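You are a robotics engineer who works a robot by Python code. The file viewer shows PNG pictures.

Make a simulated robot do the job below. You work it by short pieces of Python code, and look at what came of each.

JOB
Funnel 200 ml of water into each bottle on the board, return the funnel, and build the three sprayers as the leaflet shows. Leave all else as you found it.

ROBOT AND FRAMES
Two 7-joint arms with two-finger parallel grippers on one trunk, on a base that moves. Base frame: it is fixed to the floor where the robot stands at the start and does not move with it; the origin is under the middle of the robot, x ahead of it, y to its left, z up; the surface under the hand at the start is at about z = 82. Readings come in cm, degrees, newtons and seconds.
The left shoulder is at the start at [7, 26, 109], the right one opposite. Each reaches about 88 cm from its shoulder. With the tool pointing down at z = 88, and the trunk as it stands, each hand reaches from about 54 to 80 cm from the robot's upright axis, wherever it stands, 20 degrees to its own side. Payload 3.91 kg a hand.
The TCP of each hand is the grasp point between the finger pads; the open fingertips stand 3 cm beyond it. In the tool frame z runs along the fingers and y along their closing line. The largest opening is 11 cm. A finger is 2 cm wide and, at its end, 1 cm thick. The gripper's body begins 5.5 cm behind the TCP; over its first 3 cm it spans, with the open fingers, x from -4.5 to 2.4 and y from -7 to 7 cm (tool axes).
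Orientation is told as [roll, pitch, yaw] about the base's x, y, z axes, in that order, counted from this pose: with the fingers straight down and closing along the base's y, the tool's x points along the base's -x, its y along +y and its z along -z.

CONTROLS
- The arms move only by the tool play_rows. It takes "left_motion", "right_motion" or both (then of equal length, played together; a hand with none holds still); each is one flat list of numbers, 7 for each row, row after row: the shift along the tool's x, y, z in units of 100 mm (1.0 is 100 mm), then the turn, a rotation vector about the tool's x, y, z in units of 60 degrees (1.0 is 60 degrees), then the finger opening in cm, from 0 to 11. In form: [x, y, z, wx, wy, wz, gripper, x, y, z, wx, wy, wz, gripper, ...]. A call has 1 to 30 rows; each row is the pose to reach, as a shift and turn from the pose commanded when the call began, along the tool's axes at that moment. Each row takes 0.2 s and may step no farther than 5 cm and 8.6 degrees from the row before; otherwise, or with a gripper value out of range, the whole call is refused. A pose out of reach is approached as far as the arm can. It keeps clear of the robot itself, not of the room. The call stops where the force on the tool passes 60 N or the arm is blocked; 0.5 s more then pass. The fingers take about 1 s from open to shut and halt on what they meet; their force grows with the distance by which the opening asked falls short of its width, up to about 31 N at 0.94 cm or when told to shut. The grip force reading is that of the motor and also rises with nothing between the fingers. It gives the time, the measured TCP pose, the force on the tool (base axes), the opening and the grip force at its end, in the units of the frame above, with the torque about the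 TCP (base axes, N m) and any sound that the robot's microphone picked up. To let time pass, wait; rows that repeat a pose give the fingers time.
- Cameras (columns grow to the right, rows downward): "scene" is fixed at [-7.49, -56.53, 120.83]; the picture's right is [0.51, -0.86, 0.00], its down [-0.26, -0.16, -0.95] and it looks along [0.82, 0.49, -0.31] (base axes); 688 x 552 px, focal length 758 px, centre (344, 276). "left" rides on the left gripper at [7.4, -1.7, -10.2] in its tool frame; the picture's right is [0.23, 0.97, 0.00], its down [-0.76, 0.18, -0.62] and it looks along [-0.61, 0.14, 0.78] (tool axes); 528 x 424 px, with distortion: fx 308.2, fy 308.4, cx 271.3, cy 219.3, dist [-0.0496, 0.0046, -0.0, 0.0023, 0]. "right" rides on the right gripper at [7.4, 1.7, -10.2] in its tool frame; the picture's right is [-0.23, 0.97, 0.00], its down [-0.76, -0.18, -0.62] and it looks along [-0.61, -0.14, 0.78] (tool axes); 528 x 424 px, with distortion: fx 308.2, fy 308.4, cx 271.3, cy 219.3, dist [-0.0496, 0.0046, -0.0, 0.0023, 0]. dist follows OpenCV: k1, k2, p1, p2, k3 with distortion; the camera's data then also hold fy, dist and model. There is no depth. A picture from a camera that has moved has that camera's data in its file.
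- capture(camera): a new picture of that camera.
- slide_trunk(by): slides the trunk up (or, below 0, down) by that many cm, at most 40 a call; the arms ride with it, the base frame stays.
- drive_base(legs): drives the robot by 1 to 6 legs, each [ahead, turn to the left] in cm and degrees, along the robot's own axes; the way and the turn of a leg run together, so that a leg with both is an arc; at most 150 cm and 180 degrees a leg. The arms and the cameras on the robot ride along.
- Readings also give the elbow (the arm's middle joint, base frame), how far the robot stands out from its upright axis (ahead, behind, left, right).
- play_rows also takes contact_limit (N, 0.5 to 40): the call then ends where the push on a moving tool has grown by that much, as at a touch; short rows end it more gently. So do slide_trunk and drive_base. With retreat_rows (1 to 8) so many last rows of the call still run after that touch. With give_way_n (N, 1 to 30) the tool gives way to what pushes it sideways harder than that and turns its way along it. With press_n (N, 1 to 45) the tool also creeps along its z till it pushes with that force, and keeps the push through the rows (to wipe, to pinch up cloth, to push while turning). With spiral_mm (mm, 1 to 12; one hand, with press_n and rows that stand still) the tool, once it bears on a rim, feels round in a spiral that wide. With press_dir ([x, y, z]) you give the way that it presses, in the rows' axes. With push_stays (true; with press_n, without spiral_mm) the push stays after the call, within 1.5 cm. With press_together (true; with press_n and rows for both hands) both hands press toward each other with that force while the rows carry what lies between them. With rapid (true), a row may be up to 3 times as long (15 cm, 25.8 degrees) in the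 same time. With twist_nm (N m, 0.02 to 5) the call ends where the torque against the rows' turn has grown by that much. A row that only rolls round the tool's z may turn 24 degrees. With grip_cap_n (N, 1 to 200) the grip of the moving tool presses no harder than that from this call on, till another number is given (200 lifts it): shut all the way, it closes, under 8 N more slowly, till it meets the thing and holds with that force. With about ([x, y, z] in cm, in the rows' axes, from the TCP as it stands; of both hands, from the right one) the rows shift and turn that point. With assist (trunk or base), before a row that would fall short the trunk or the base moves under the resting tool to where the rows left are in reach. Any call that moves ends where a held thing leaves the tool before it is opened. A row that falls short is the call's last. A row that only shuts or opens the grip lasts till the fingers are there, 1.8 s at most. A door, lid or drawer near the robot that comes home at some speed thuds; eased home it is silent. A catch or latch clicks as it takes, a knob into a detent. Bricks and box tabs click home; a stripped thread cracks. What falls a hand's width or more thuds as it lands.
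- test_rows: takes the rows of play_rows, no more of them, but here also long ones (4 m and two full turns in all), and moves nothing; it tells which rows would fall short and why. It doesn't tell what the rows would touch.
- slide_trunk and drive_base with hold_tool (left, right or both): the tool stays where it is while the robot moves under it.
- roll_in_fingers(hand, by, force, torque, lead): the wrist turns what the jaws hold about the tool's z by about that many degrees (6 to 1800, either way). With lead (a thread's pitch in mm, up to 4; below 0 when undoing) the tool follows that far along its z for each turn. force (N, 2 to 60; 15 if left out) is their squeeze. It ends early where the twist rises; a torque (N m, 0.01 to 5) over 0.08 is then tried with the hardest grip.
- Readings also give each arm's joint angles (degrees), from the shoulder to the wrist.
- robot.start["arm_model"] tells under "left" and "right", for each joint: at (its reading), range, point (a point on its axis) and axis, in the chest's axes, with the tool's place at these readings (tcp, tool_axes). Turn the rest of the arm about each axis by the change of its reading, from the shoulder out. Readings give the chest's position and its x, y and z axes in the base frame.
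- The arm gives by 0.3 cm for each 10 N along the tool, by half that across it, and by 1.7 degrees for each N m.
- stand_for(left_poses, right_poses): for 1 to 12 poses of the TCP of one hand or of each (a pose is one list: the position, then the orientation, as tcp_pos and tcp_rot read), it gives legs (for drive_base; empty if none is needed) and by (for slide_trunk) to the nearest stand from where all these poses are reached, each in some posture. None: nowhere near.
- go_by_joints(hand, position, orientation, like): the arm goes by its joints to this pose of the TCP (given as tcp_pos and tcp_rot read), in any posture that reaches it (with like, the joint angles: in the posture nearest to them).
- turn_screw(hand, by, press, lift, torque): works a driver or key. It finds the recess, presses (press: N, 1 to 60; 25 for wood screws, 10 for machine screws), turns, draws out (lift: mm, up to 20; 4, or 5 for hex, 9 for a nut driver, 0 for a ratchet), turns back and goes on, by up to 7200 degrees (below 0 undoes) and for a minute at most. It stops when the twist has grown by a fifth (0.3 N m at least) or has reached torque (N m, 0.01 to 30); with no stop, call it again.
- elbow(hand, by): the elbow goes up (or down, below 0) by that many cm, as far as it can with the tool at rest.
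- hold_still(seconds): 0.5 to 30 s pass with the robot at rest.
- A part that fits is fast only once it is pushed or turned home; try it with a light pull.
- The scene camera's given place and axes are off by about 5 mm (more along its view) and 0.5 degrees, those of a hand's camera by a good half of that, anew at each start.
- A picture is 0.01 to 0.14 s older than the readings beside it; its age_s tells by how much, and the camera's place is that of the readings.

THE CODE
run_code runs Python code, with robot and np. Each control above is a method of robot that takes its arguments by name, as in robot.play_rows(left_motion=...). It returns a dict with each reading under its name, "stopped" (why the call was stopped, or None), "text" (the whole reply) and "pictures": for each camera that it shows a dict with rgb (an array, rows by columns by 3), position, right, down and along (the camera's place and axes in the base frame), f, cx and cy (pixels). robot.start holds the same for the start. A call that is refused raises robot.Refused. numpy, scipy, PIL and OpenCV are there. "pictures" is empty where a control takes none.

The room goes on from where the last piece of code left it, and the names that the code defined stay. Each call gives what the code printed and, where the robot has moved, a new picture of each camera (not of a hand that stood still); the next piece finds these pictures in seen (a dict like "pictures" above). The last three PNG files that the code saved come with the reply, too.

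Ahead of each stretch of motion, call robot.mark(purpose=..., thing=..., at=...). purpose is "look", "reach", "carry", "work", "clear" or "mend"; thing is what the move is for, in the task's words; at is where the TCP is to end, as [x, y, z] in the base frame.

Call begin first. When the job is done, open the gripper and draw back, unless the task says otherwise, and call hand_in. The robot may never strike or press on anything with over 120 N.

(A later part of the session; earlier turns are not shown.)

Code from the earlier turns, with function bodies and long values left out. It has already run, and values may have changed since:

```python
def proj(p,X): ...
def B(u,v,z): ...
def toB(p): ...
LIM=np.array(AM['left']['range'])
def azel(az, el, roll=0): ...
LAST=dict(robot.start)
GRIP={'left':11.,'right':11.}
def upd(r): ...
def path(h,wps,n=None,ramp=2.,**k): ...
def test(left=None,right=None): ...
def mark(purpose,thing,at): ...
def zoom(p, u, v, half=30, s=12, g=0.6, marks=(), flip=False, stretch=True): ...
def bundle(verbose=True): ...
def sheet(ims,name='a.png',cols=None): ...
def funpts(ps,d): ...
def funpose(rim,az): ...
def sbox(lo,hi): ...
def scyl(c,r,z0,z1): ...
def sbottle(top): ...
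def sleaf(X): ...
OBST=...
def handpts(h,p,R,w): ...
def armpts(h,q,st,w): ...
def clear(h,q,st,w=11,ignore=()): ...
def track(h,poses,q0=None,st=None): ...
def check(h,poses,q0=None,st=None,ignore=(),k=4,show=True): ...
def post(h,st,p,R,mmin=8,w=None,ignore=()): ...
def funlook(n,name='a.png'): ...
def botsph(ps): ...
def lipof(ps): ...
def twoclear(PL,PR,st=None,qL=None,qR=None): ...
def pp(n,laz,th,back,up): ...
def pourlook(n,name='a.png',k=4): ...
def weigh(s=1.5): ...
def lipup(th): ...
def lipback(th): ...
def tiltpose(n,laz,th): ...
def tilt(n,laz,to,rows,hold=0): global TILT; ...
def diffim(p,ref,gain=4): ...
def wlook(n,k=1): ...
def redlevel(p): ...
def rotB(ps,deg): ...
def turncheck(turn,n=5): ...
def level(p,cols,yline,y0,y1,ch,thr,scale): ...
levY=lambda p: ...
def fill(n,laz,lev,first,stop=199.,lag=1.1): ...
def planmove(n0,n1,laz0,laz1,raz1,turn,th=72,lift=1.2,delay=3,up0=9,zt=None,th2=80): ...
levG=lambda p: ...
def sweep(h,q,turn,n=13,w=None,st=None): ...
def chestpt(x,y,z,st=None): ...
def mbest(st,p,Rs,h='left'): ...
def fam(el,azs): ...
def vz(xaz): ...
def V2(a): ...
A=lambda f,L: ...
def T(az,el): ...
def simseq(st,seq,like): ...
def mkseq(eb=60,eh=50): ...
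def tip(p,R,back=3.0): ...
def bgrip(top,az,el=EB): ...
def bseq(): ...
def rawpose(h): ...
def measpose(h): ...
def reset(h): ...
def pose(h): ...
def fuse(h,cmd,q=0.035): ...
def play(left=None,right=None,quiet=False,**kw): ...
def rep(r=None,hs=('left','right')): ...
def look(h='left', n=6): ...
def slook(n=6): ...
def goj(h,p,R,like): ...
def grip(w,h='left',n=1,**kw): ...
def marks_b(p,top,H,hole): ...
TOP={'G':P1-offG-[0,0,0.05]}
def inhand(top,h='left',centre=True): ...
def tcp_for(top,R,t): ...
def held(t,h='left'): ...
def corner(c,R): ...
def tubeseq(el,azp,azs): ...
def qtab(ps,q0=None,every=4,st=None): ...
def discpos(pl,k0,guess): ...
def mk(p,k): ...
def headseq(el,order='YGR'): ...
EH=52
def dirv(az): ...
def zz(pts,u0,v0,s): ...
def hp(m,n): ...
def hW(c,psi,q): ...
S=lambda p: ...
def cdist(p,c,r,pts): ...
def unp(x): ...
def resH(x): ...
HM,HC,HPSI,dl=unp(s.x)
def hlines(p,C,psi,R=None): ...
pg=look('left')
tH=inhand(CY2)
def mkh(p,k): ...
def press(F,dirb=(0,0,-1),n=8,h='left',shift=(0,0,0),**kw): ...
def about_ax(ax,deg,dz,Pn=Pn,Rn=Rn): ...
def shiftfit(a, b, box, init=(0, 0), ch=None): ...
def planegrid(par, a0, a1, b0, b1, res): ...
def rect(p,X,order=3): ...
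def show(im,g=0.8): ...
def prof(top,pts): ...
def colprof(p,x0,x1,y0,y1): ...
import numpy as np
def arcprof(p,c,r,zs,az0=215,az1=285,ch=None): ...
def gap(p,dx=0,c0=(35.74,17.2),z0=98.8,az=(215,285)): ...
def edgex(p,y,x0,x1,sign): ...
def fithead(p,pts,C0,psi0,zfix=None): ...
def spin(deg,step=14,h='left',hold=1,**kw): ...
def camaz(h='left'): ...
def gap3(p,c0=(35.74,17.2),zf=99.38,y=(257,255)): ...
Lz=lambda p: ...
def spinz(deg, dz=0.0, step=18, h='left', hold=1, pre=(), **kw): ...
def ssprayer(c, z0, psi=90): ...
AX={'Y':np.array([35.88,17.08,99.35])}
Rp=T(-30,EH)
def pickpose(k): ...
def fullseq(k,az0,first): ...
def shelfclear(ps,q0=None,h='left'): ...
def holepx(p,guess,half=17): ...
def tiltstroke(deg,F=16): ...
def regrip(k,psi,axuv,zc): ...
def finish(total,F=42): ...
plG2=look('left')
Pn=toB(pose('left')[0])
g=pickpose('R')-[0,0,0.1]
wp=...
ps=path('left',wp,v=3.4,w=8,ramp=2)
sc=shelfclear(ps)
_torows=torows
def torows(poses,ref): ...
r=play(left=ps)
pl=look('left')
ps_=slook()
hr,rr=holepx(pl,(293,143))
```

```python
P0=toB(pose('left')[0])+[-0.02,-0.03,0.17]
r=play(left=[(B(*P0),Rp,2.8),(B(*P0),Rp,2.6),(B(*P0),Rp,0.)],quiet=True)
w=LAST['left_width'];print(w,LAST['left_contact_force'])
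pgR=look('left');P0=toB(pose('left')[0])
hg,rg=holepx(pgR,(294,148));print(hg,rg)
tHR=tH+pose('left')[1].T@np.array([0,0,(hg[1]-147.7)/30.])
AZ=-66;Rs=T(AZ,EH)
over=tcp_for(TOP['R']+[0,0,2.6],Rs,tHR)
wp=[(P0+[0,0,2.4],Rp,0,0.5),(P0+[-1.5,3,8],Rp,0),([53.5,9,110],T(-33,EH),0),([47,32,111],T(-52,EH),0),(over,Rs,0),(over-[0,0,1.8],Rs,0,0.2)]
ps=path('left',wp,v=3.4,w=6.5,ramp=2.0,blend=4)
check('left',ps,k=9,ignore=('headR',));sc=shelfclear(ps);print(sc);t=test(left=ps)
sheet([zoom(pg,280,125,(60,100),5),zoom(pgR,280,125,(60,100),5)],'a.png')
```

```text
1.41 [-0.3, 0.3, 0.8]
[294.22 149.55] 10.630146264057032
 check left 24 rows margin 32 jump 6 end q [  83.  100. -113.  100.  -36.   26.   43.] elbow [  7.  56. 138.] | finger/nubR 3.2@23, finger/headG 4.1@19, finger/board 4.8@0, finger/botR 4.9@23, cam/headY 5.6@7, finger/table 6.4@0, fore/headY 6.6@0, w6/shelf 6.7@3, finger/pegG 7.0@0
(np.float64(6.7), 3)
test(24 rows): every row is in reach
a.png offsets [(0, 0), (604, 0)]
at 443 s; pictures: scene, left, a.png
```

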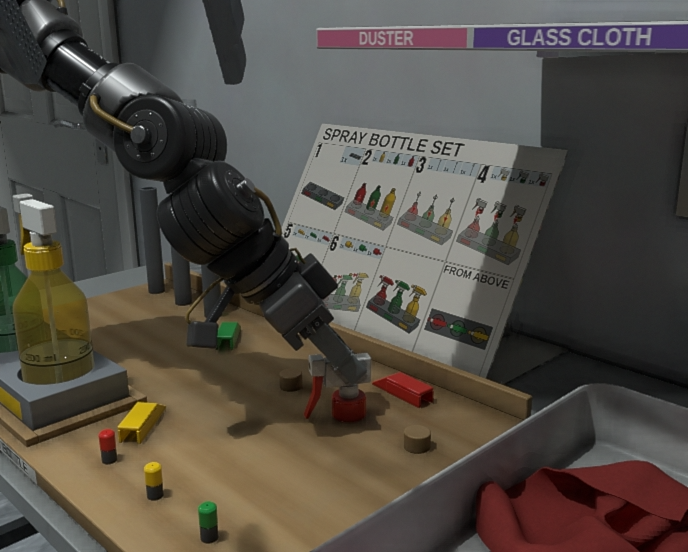

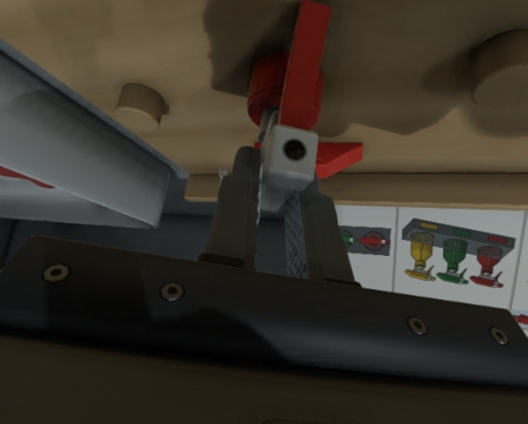

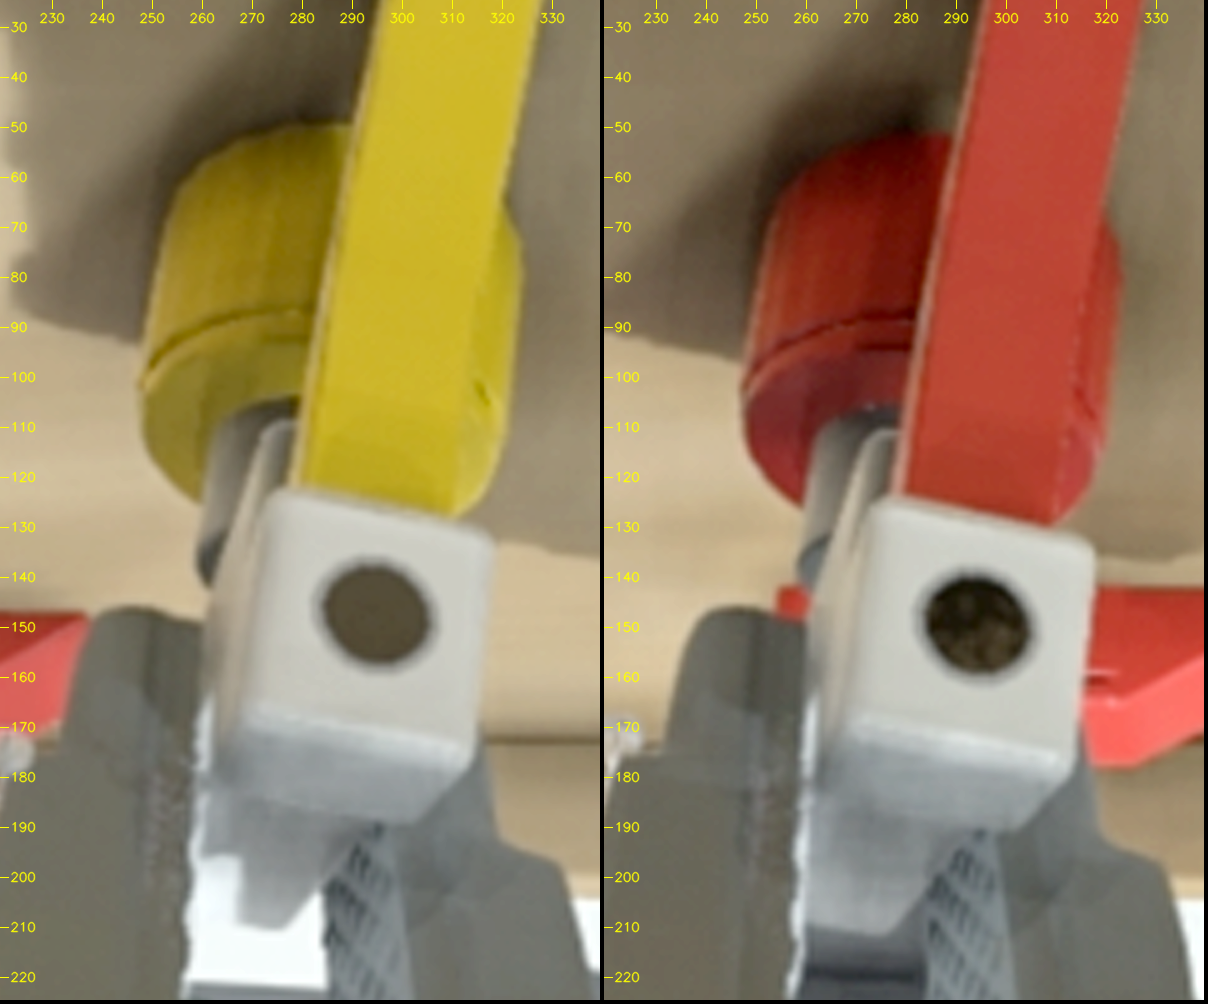

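```python
mark('carry','red head',over-[0,0,1.8])
r=play(left=ps)
pl=look('left');pr=look('right')
Cc=held(tHR);print(Cc,Cc-TOP['R'])
c2=proj(pr,B(*TOP['R']))
sheet([zoom(pl,290,60,(50,60),9,marks=mkh(pl,'R')),zoom(pr,c2[0],c2[1]+5,(22,35),11,marks=mkh(pr,'R'))],'a.png')
```

```text
meas-cmd [-0.03  0.1   0.01]
t 448.2 stopped: None
  left P [ 35.39  41.19 104.77] z [ 0.25 -0.56 -0.79] F [ 0.4 -0.4 -0.3] T [-0.02 -0.04  0.  ] w 1.41 31.7 q [  80.  100. -110.  100.  -35.   26.   43.]
  stand [-12.32  -5.03 138.98] hd -14.9
[35.83 40.19 97.78] [-0.02  0.05  0.8 ]
a.png offsets [(0, 0), (904, 0)]
at 451 s; pictures: scene, left, a.png
```

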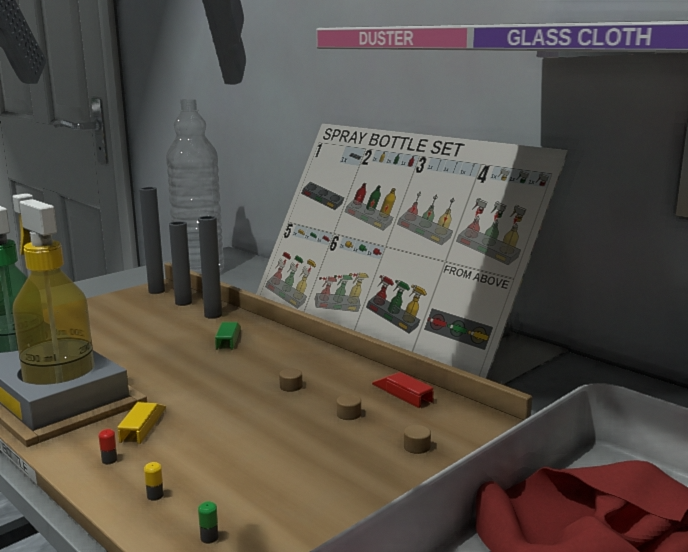

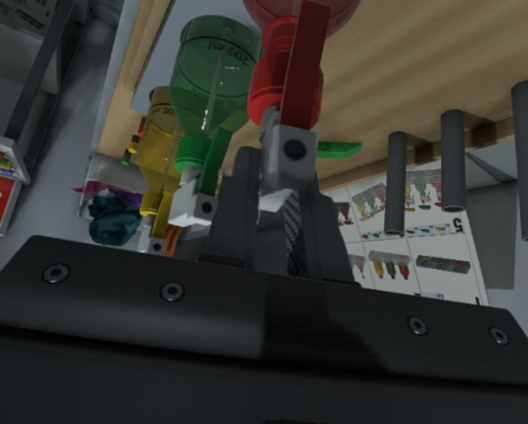

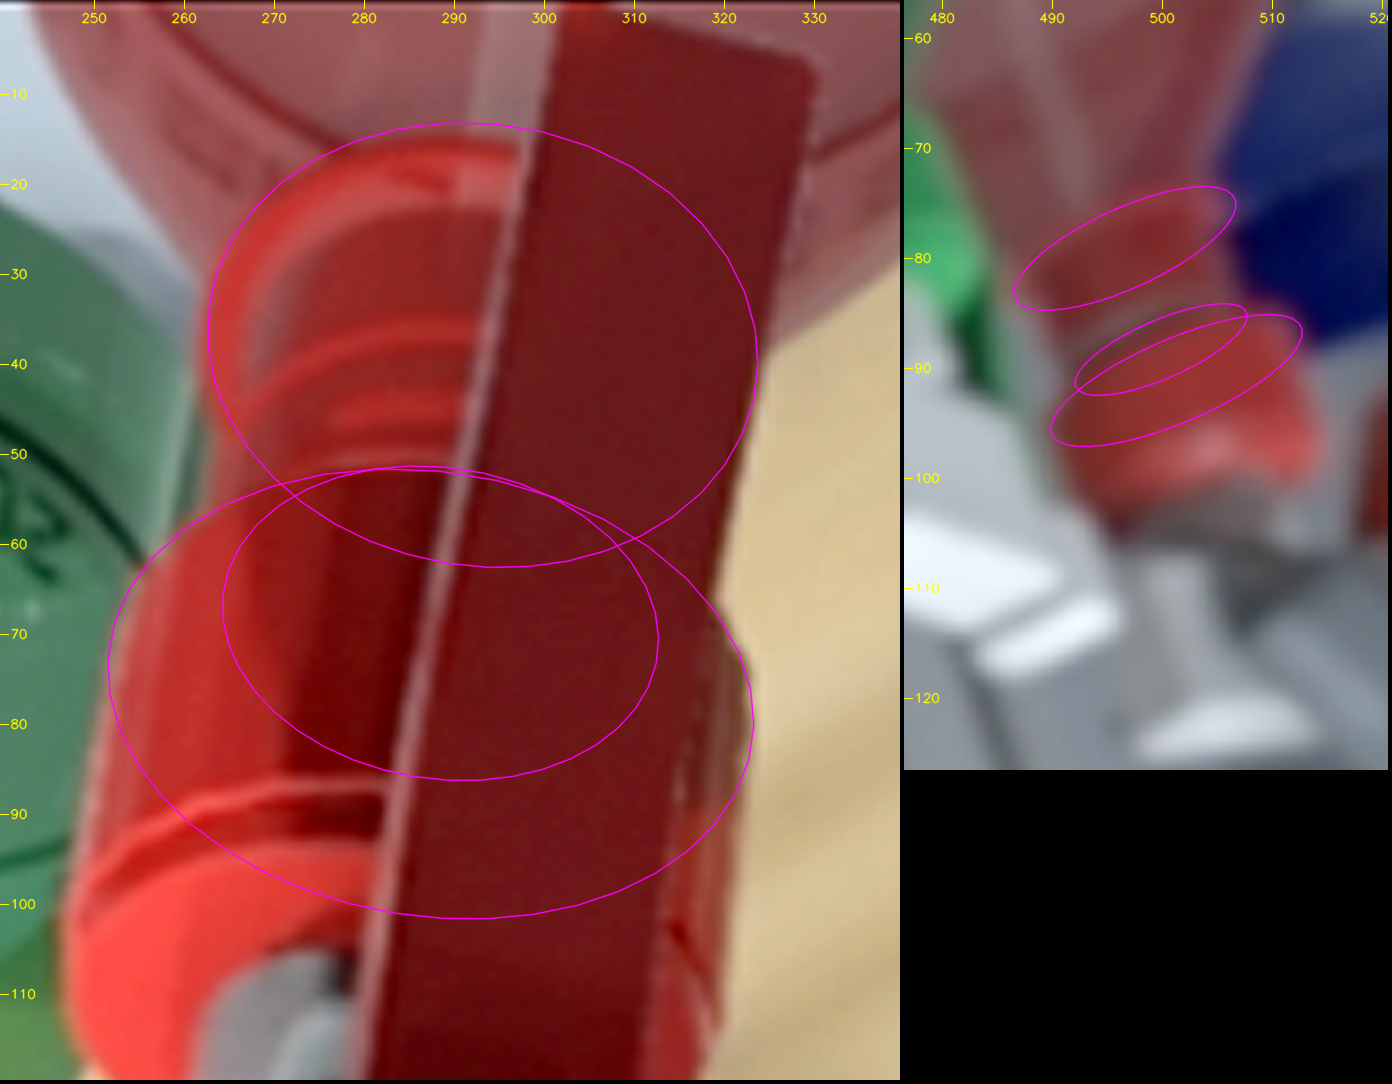

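```python
Pn=toB(pose('left')[0]);b=Pn+[0.01,-0.06,0]
mark('work','red head',b-[0,0,2.0])
ps=path('left',[(b-[0,0,0.15],Rs,0),(b-[0,0,2.35],Rs,0)],v=0.28,ramp=1,blend=0.05)
r=play(left=ps,contact_limit=5)
pl=look('left');pr=look('right')
Cc=held(tHR);print(Cc,Cc-TOP['R'])
sheet([zoom(pl,290,60,(50,60),9,marks=mkh(pl,'R')),zoom(pr,c2[0],c2[1]+5,(22,35),11,marks=mkh(pr,'R'))],'a.png')
```

```text
t 453.9 stopped: stopped in row 10 (left hand): the force on the tool changed by as much as was asked; the commanded pose now lies on the row's line, as far along as the tool got
  left P [ 35.28  41.18 102.95] z [ 0.25 -0.56 -0.79] F [-0.7 -0.5 -0.4] T [-0.02 -0.01  0.  ] w 1.41 31.1 q [  78.   98. -113.   98.  -31.   26.   43.]
  stand [-12.31  -5.03 138.97] hd -14.9
[35.69 40.18 95.97] [-0.16  0.04 -1.01]
a.png offsets [(0, 0), (904, 0)]
at 457 s; pictures: scene, left, a.png
```

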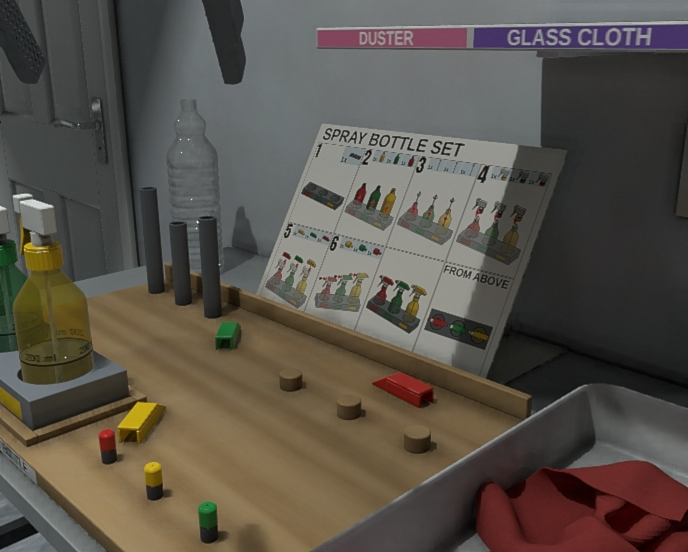

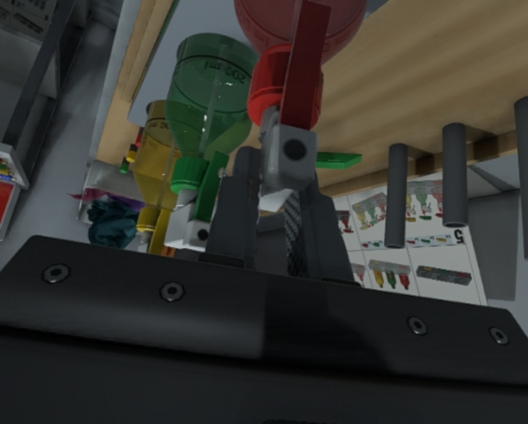

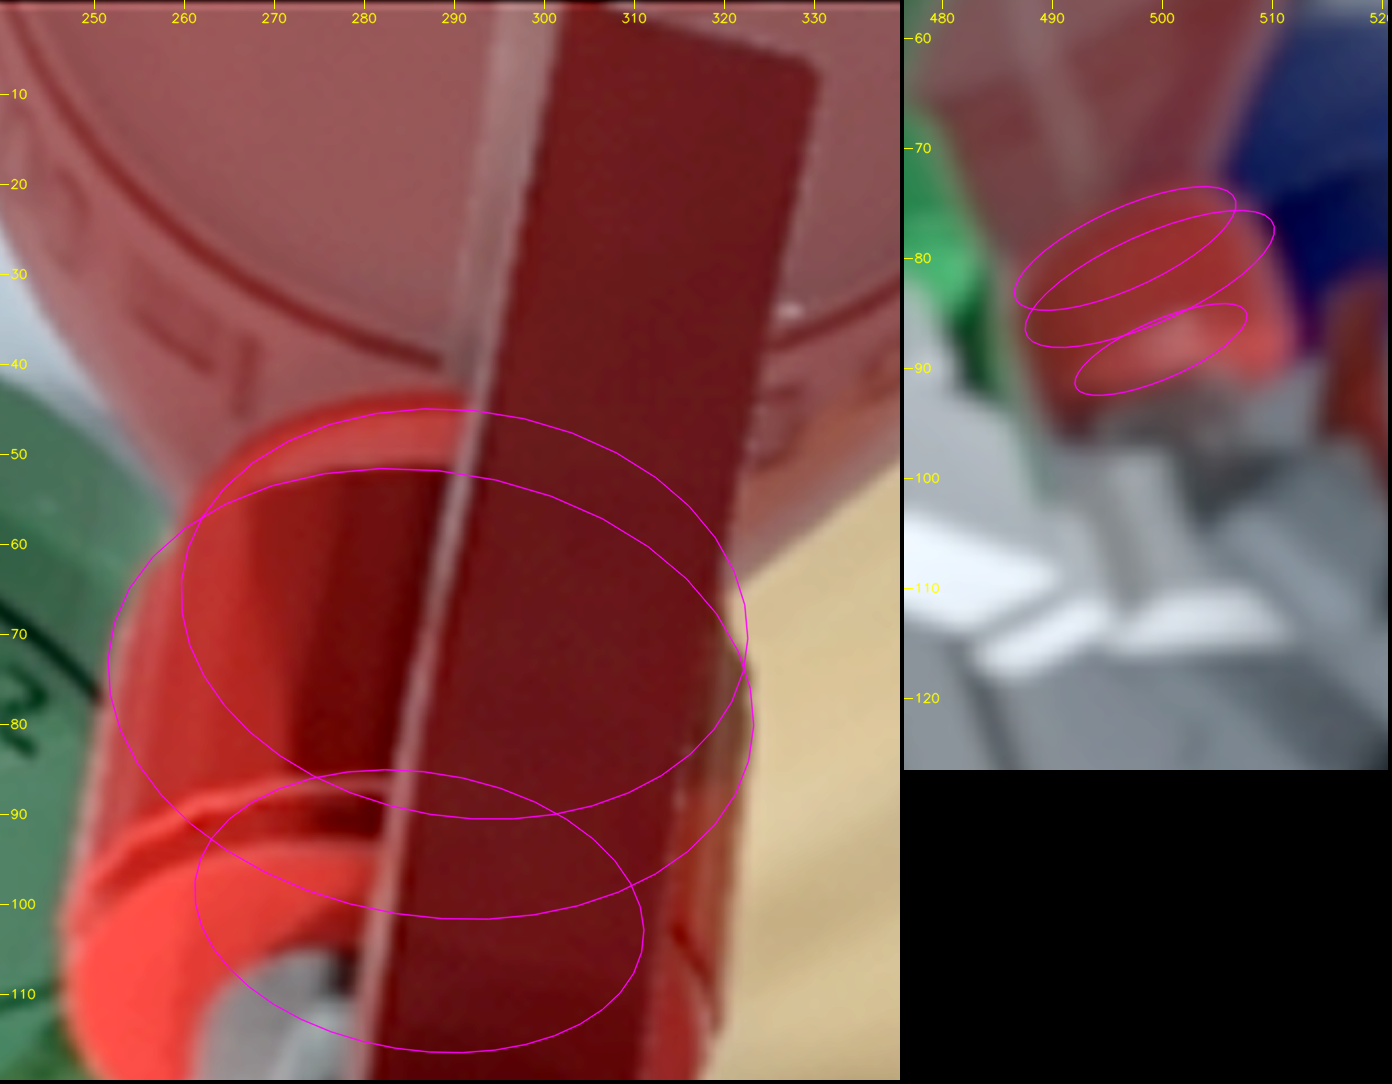

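```python
import inspect
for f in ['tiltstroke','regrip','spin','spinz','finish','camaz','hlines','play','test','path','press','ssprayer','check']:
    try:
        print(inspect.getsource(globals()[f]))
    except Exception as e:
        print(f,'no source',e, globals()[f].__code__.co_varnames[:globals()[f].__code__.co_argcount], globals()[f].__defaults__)
print(tH if 'tH' in globals() else None)
print(tHR)
```

```text
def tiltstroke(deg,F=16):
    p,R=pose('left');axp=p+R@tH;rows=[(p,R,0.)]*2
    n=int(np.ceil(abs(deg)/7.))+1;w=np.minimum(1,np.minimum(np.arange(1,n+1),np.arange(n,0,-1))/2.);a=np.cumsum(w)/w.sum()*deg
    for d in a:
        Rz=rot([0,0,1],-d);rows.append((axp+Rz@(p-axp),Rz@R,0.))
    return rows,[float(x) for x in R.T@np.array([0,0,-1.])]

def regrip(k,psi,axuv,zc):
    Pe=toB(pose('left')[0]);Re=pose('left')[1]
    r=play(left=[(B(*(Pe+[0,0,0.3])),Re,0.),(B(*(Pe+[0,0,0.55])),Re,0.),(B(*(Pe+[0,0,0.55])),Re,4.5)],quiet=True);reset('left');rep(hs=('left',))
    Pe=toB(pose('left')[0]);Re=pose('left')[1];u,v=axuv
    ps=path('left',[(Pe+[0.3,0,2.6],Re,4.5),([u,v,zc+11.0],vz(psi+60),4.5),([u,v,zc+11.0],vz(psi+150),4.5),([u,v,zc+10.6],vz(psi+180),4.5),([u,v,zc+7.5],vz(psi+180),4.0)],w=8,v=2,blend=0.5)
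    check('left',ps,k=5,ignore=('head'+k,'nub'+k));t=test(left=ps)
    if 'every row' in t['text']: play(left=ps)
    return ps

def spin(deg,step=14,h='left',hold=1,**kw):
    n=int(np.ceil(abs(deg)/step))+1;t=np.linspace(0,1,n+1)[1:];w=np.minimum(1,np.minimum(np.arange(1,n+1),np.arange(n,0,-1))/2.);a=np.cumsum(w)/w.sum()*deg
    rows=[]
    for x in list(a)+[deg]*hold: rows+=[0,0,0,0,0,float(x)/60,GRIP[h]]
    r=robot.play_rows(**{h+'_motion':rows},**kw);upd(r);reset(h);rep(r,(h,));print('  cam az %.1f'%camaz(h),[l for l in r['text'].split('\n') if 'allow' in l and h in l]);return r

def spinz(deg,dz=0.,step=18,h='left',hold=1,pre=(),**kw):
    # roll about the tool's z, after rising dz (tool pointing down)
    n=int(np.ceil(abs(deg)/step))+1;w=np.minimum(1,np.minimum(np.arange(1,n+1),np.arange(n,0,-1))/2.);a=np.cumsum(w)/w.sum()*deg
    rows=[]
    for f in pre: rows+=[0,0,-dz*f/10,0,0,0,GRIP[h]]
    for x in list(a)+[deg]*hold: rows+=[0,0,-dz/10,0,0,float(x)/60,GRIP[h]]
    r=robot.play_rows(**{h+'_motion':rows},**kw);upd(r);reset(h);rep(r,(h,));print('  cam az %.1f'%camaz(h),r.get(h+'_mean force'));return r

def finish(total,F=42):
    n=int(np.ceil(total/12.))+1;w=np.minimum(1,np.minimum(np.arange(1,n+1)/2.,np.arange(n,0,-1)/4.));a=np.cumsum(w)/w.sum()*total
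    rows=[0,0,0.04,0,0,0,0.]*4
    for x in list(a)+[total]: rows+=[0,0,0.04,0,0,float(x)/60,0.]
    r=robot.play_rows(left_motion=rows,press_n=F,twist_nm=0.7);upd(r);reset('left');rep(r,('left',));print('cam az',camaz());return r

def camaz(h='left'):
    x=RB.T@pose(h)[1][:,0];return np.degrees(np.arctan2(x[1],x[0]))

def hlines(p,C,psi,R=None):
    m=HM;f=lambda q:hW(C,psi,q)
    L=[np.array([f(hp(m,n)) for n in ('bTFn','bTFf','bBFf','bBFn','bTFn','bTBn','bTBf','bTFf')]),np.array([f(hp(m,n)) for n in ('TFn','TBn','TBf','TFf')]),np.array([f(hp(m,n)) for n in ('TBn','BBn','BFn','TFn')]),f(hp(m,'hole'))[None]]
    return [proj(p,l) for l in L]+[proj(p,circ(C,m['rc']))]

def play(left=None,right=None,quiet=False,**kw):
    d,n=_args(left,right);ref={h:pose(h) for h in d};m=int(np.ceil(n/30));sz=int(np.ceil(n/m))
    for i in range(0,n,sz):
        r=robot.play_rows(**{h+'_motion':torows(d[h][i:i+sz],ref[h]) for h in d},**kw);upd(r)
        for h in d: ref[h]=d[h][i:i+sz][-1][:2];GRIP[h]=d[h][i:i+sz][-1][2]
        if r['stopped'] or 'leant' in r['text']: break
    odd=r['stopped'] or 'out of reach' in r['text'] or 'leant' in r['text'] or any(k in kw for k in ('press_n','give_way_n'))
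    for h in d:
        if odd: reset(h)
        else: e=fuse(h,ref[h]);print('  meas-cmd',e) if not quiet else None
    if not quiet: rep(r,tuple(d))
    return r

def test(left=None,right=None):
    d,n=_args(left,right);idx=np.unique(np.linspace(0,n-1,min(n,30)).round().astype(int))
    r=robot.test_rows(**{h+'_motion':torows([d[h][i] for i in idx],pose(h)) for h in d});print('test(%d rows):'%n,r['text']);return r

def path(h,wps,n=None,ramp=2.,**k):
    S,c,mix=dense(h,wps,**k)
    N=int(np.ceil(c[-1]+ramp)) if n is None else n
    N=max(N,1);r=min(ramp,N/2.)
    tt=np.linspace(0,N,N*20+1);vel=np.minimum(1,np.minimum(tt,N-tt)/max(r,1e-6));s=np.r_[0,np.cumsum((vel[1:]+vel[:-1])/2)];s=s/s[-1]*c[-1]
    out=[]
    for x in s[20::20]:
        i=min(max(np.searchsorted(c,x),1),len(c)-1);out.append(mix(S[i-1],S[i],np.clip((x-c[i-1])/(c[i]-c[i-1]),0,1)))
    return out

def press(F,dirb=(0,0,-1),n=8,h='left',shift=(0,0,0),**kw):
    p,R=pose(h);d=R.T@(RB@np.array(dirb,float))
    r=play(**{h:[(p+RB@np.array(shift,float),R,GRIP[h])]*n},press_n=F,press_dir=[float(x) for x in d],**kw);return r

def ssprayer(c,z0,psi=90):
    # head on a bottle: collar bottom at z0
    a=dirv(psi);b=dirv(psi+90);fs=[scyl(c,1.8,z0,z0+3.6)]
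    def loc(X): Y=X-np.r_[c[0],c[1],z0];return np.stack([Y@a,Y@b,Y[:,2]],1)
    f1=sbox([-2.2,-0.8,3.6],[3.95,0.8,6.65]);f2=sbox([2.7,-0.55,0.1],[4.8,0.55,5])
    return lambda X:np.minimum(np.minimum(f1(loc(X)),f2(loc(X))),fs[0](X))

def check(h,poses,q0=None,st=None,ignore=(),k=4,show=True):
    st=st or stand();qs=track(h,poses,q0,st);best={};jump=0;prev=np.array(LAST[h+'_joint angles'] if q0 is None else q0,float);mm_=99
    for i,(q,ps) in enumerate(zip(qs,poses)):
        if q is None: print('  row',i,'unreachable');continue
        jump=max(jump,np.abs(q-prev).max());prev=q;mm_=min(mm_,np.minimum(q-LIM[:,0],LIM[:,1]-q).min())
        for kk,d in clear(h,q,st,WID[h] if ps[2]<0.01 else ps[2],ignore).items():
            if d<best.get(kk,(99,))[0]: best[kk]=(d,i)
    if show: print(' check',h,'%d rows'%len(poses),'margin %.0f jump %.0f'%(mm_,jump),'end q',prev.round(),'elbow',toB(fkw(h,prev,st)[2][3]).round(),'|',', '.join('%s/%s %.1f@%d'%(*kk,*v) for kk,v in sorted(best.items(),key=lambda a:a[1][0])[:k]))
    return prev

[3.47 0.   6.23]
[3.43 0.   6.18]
at 457 s; pictures: none, as the robot has not moved
```

```python
print(toB(pose('left')[0]),azel(pose('left')[1]),toB(pose('left')[0]+pose('left')[1]@tH),toB(pose('left')[0]+pose('left')[1]@tHR))
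for deg in (80,90,100):
    rows,pd=tiltstroke(deg);print(deg);check('left',rows,k=5,ignore=('headR','nubR'));test(left=rows)
print(list(OBST))
```

```text
Traceback (most recent call last):
  File "code175", line 1, in <module>
    print(toB(pose('left')[0]),azel(pose('left')[1]),toB(pose('left')[0]+pose('left')[1]@tH),toB(pose('left')[0]+pose('left')[1]@tHR))
                               ~~~~^^^^^^^^^^^^^^^^^
TypeError: azel() missing 1 required positional argument: 'el'
at 457 s; pictures: none, as the robot has not moved
```

```python
print(toB(pose('left')[0]),toB(pose('left')[0]+pose('left')[1]@tH),toB(pose('left')[0]+pose('left')[1]@tHR))
for deg in (80,90,100):
    rows,pd=tiltstroke(deg);print(deg);check('left',rows,k=5,ignore=('headR','nubR'));test(left=rows)
print(list(OBST))
```

```text
[ 35.28  41.18 102.95] [35.69 40.18 95.9 ] [35.69 40.18 95.97]
80
 check left 15 rows margin 7 jump 10 end q [  94.   59. -140.   64.  -76.   51.  -48.] elbow [ 30.  43. 138.] | finger/botR 3.1@14, finger/headG 4.3@12, body/headG 7.4@14, finger/botG 7.9@12, body/botR 10.0@14
test(15 rows): every row is in reach
90
 check left 16 rows margin 5 jump 10 end q [  94.   56. -142.   63.  -78.   49.  -56.] elbow [ 31.  42. 138.] | finger/botR 3.1@15, finger/headG 4.3@12, body/headG 6.8@15, finger/botG 7.9@12, body/botR 10.0@15
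test(16 rows): every row is in reach
100
 check left 18 rows margin 4 jump 10 end q [  94.   53. -143.   64.  -80.   46.  -63.] elbow [ 32.  40. 138.] | finger/botR 3.1@17, finger/headG 4.3@12, body/headG 6.0@17, finger/botG 7.9@12, body/botR 10.0@17
test(18 rows): every row is in reach
['shelf', 'table', 'board', 'wall', 'rack', 'rail', 'leaflet', 'tray', 'stand', 'botR', 'botY', 'botG', 'tube1', 'tube2', 'tube3', 'headY', 'headR', 'headG', 'nozR', 'nozY', 'nozG', 'nubR', 'pegY', 'pegG']
at 460 s; pictures: scene
```

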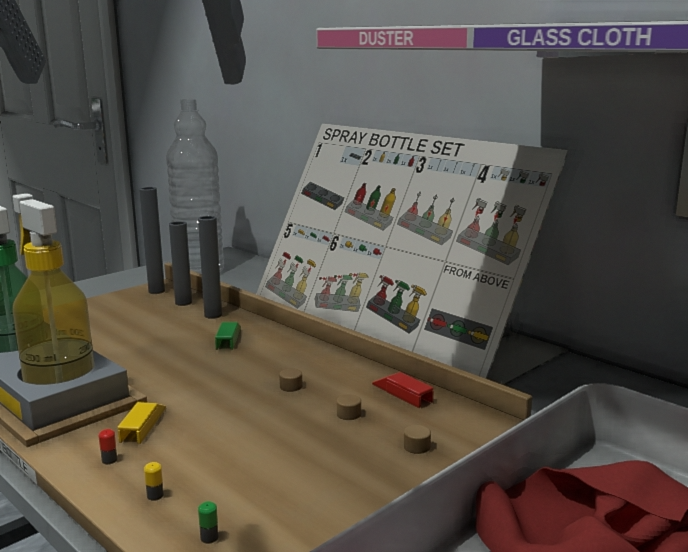

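```python
mark('work','red spray head',[35.8,40.2,102.9])
rows,pd=tiltstroke(92)
r=play(left=rows,press_n=16,press_dir=pd,twist_nm=0.3)
print('camaz',camaz(),toB(pose('left')[0]+pose('left')[1]@tH))
```

```text
t 464.7 stopped: None
  left P [ 36.74  40.58 102.84] z [-0.57 -0.23 -0.79] F [-0.8  0.8 13.4] T [-0.07  0.19  0.02] w 1.41 30.8 q [  89.   56. -134.   58.  -86.   45.  -63.]
  stand [-12.39  -5.18 139.01] hd -14.9
camaz 22.154915577610772 [35.72 40.14 95.8 ]
at 465 s; pictures: scene, left
```

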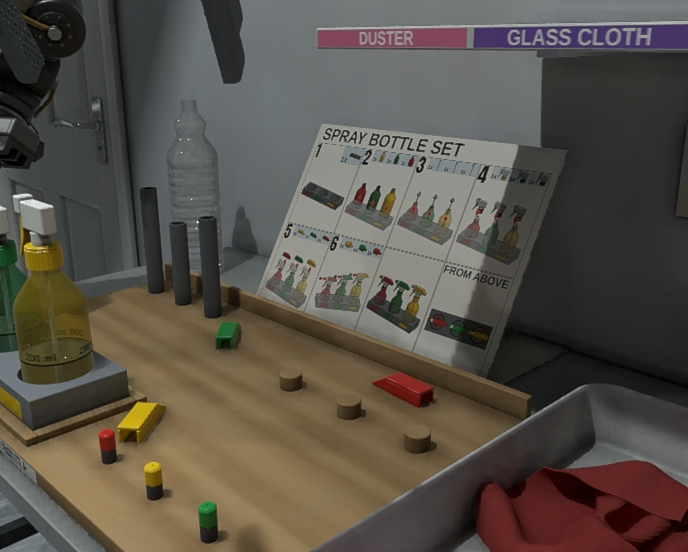

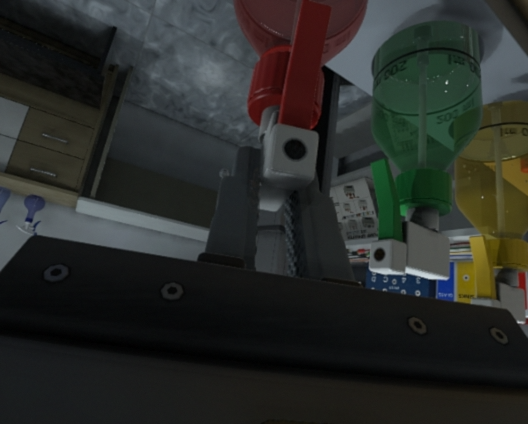

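```python
psiR=camaz()
mark('reach','red spray head',[35.8,40.15,103.3])
ps=regrip('R',psiR,(35.8,40.14),95.8)
p=look('left');print(p.keys() if isinstance(p,dict) else type(p))
```

```text
left P [ 36.8   40.63 102.83] z [-0.57 -0.23 -0.79] F [-0.  -0.7  0.2] T [-0.01 -0.03  0.02] w 4.54 0.0 q [  91.   56. -138.   61.  -82.   46.  -60.]
  stand [-12.17  -5.07 139.27] hd -14.9
 check left 29 rows margin 4 jump 11 end q [ 107.   82. -131.  108.  -66.   -5.  151.] elbow [ 18.  52. 140.] | finger/headG 2.9@28, finger/botR 3.4@28, body/headG 4.8@28, finger/botG 6.9@28, w7/headG 9.2@28
test(29 rows): every row is in reach
  meas-cmd [ 0.08 -0.1  -0.01]
t 473.7 stopped: None
  left P [ 35.84  40.08 103.29] z [-0.  0. -1.] F [-0.3  0.2  0.2] T [0.02 0.01 0.01] w 4.02 0.0 q [  96.   83. -117.  108.  -69.   -6.  151.]
  stand [-12.13  -5.03 139.32] hd -14.9
dict_keys(['position', 'right', 'down', 'along', 'f', 'cx', 'cy', 'fy', 'dist', 'model', 'age_s', 'rgb', 'pose', 'raw'])
at 475 s; pictures: scene, left
```

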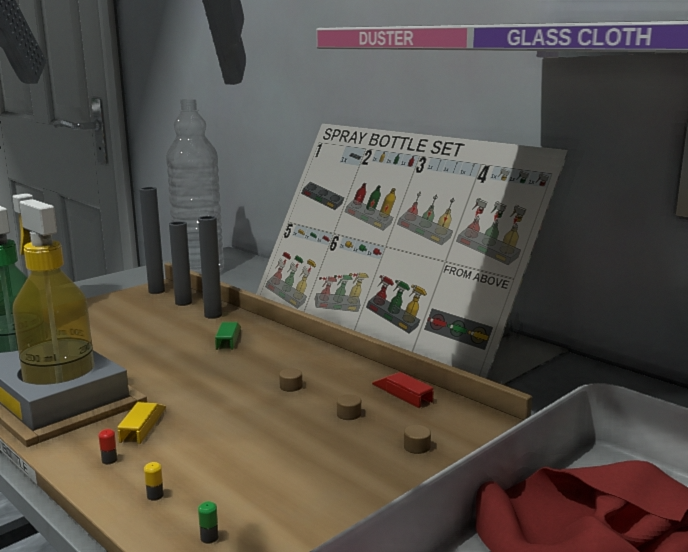

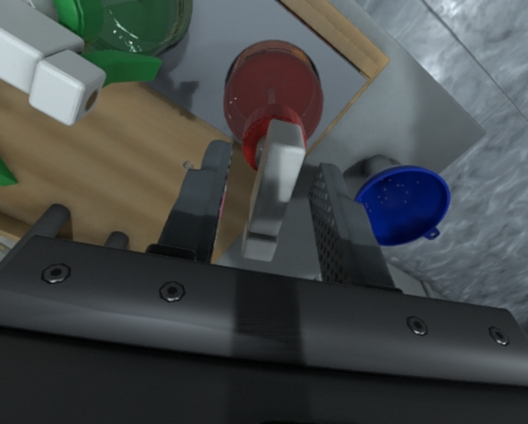

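```python
print(HM)
from PIL import Image,ImageDraw
def overlay(p,lines,u,v,half,s,col=(0,255,0)):
    im=Image.fromarray(p['rgb']).crop((int(u-half),int(v-half),int(u+half),int(v+half))).resize((int(2*half*s),int(2*half*s)),Image.BICUBIC)
    d=ImageDraw.Draw(im)
    for l in lines:
        l=np.atleast_2d(l);q=[((x+0.5-int(u-half))*s,(y+0.5-int(v-half))*s) for x,y in l]
        if len(q)>1: d.line(q,fill=col,width=1)
        else: d.ellipse([q[0][0]-2,q[0][1]-2,q[0][0]+2,q[0][1]+2],outline=col)
    return im
overlay(p,hlines(p,np.array([35.8,40.14,95.8]),psiR),275,170,110,4).save('a.png')
```

```text
{'Lh': np.float64(3.9219886981427763), 'zh': np.float64(5.751419656859218), 'wb': np.float64(0.7599908387359119), 'zb0': np.float64(4.975857384731977), 'zb1': np.float64(6.644024191846351), 'Lb': np.float64(2.6850906860075554), 'f': np.float64(2.521438305301518), 'k': np.float64(2.1404786454262803), 'w': np.float64(0.7515715411826144), 'z0': np.float64(3.620527861611795), 'z1': np.float64(6.221798617914823), 'rc': np.float64(1.7754522225759921)}
at 475 s; pictures: a.png
```

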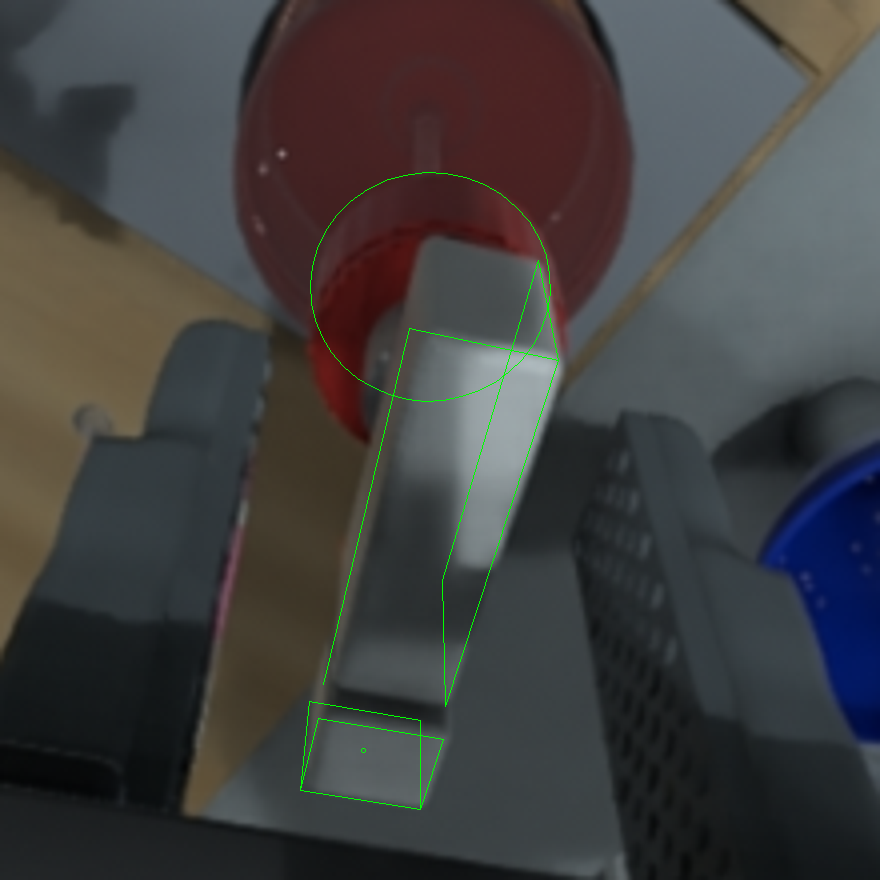

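```python
print(LIM[6],LIM[4])
P0,R0=pose('left');tgt=B(35.8,40.14,102.85)
mark('work','red spray head',[35.8,40.14,102.85])
r=play(left=[(P0+(tgt-P0)*0.5,R0,3.0),(tgt,R0,2.5),(tgt,R0,0.)],quiet=True);reset('left');rep(r,('left',))
rows=[]
for a in np.linspace(20,324,16): rows+=[0,0,0,0,0,float(a)/60,0.]
print(robot.test_rows(left_motion=rows)['text'])
```

```text
[-172.  172.] [-84.  84.]
t 476.8 stopped: None
  left P [ 35.84  40.12 102.85] z [-0.  0. -1.] F [ 1.  -0.4  0.3] T [-0.05  0.06 -0.01] w 1.4 30.6 q [  95.   83. -118.  107.  -68.   -6.  150.]
  stand [-12.15  -5.04 139.32] hd -14.9
every row is in reach
at 477 s; pictures: scene, left
```

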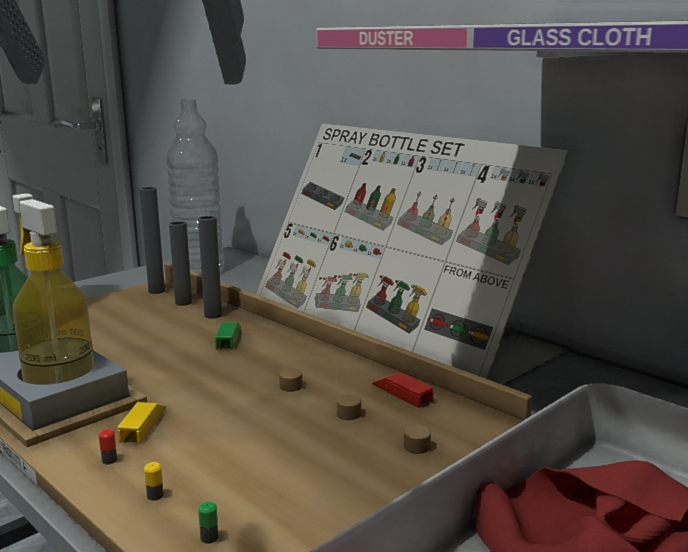

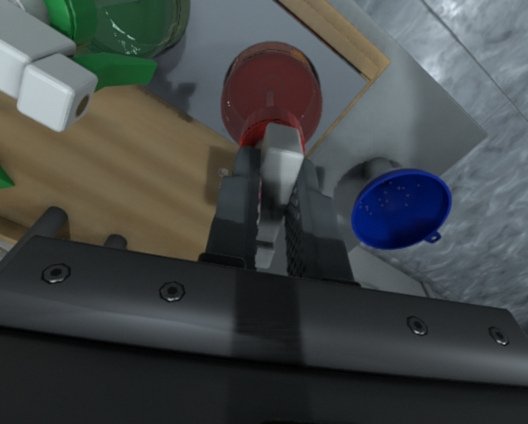

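```python
r=spin(316,step=16,press_n=22,twist_nm=0.25,hold=0)
print(r['text'])
```

```text
t 484.9 stopped: None
  left P [ 35.78  40.05 102.48] z [ 0. -0. -1.] F [ 0.4  2.9 18.8] T [0.03 0.15 0.05] w 1.4 31.7 q [  85.   83. -106.  106.  -69.   -7. -166.]
  stand [-12.5   -5.21 139.24] hd -14.9
  cam az -113.5 ["left joints allow a turn about the tool's z of: [0.0, -340.0]"]
clock: 484.9
left_tcp_pos: [44.85, 29.57, 102.53]
left_tcp_rot: [-0.3, 0.1, 51.8]
left_contact_force: [1.1, 2.7, 18.8]
left_ft_torque: [0.07, 0.14, 0.05]
left_width: 1.4
left_gripper_force: 31.7
left_joint angles: [84.6, 83.2, -106.4, 106.4, -69.0, -6.6, -166.4]
left_elbow: [30.7, 46.06, 137.41]
right_tcp_pos: [22.81, -23.55, 121.88]
right_tcp_rot: [0.4, -40.1, 24.8]
right_contact_force: [-0.5, -1.1, 1.1]
right_ft_torque: [-0.01, -0.01, 0.02]
right_width: 11.02
right_gripper_force: 0.1
right_joint angles: [102.6, 19.3, -95.9, 136.8, -60.3, -28.3, 148.8]
right_elbow: [6.46, -53.92, 147.03]
left joints allow a turn about the tool's z of: [0.0, -340.0]
trunk travel left (down, up): [-90.1, 3.9]
robot x, y, heading: [-13.19, -2.06, -29.9]
stands out: [50.2, 28.4, 69.7, 42.9]
chest position: [-13.42, -1.84, 139.24]
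chest axes: [[0.8684, -0.4959, 0.0011], [0.4959, 0.8684, 0.0014], [-0.0017, -0.0007, 1.0]]
stops so far: 1
at 485 s; pictures: scene, left
```

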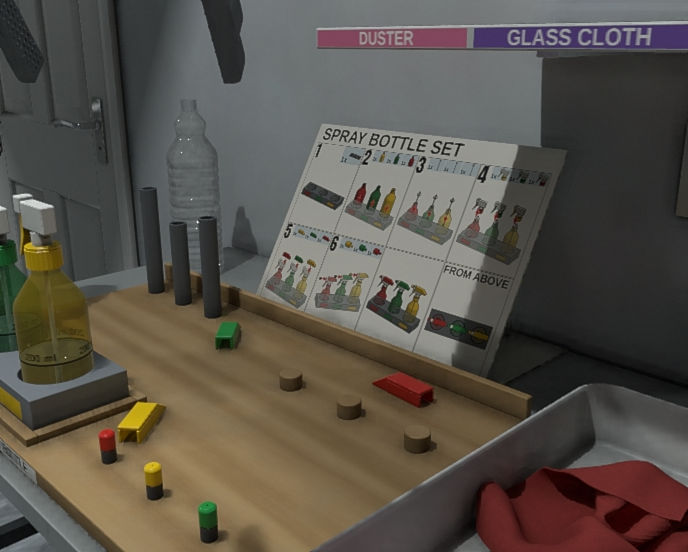

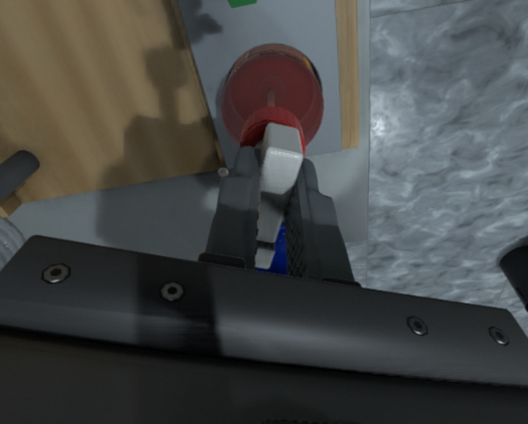

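```python
r=spinz(-(74-camaz()),dz=1.3,pre=(0.4,0.8,1))
if not r['stopped']:
    r=finish(camaz()+90.5)
```

```text
t 491.4 stopped: None
  left P [ 35.9   40.08 102.94] z [-0.01 -0.   -1.  ] F [ 0.  -0.1 -2.2] T [-0.03 -0.02 -0.01] w 1.4 30.8 q [  82.   84. -102.  107.  -72.   -6.   21.]
  stand [-12.28  -5.14 139.21] hd -14.9
  cam az 73.8 None
t 496.7 stopped: None
  left P [ 35.89  39.93 102.38] z [ 0.01 -0.   -1.  ] F [ 1.8  1.6 39.4] T [-0.23  0.2   0.3 ] w 1.4 30.9 q [  76.   83.  -97.  106.  -70.   -7. -144.]
  stand [-12.62  -5.53 139.14] hd -14.9
cam az -90.12606958035003
at 497 s; pictures: scene, left
```

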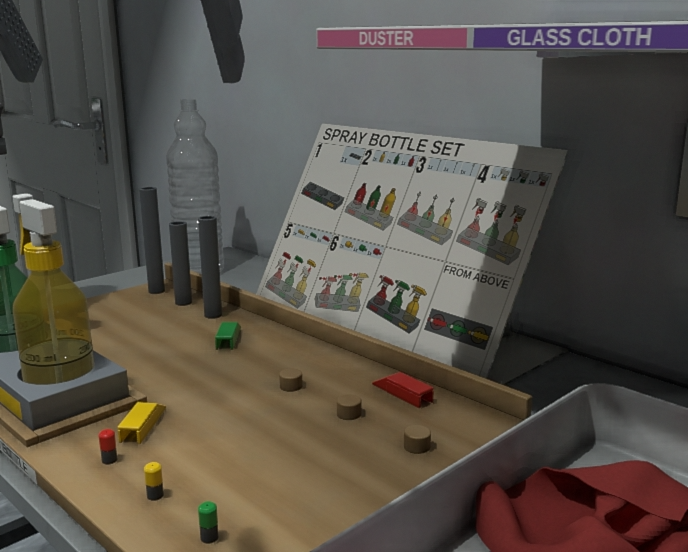

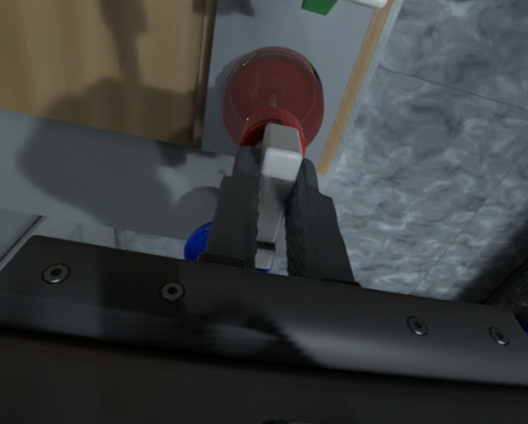

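```python
mark('clear','red spray head',[35.88,40.0,102.6])
r=robot.play_rows(left_motion=[0,0,-0.06,0,0,0,0., 0,0,-0.125,0,0,0,0., 0,0,-0.16,0,0,0,0., 0,0,-0.16,0,0,0,4.]);upd(r);GRIP['left']=4.;reset('left');rep(r,('left',))
p=look('left');pR0=p
Pn=toB(pose('left')[0])
sheet([zoom(p,275,170,110,4,marks=hlines(p,np.array([35.88,40.0,95.4]),90))],'a.png')
```

```text
t 498.6 stopped: None
  left P [ 35.92  40.09 102.24] z [-0.  0. -1.] F [0.3 0.8 0.2] T [-0.01 -0.   -0.01] w 4.0 0.1 q [  77.   83.  -97.  107.  -71.   -7. -143.]
  stand [-12.29  -5.14 139.04] hd -14.9
at 500 s; pictures: scene, right, left, a.png
```

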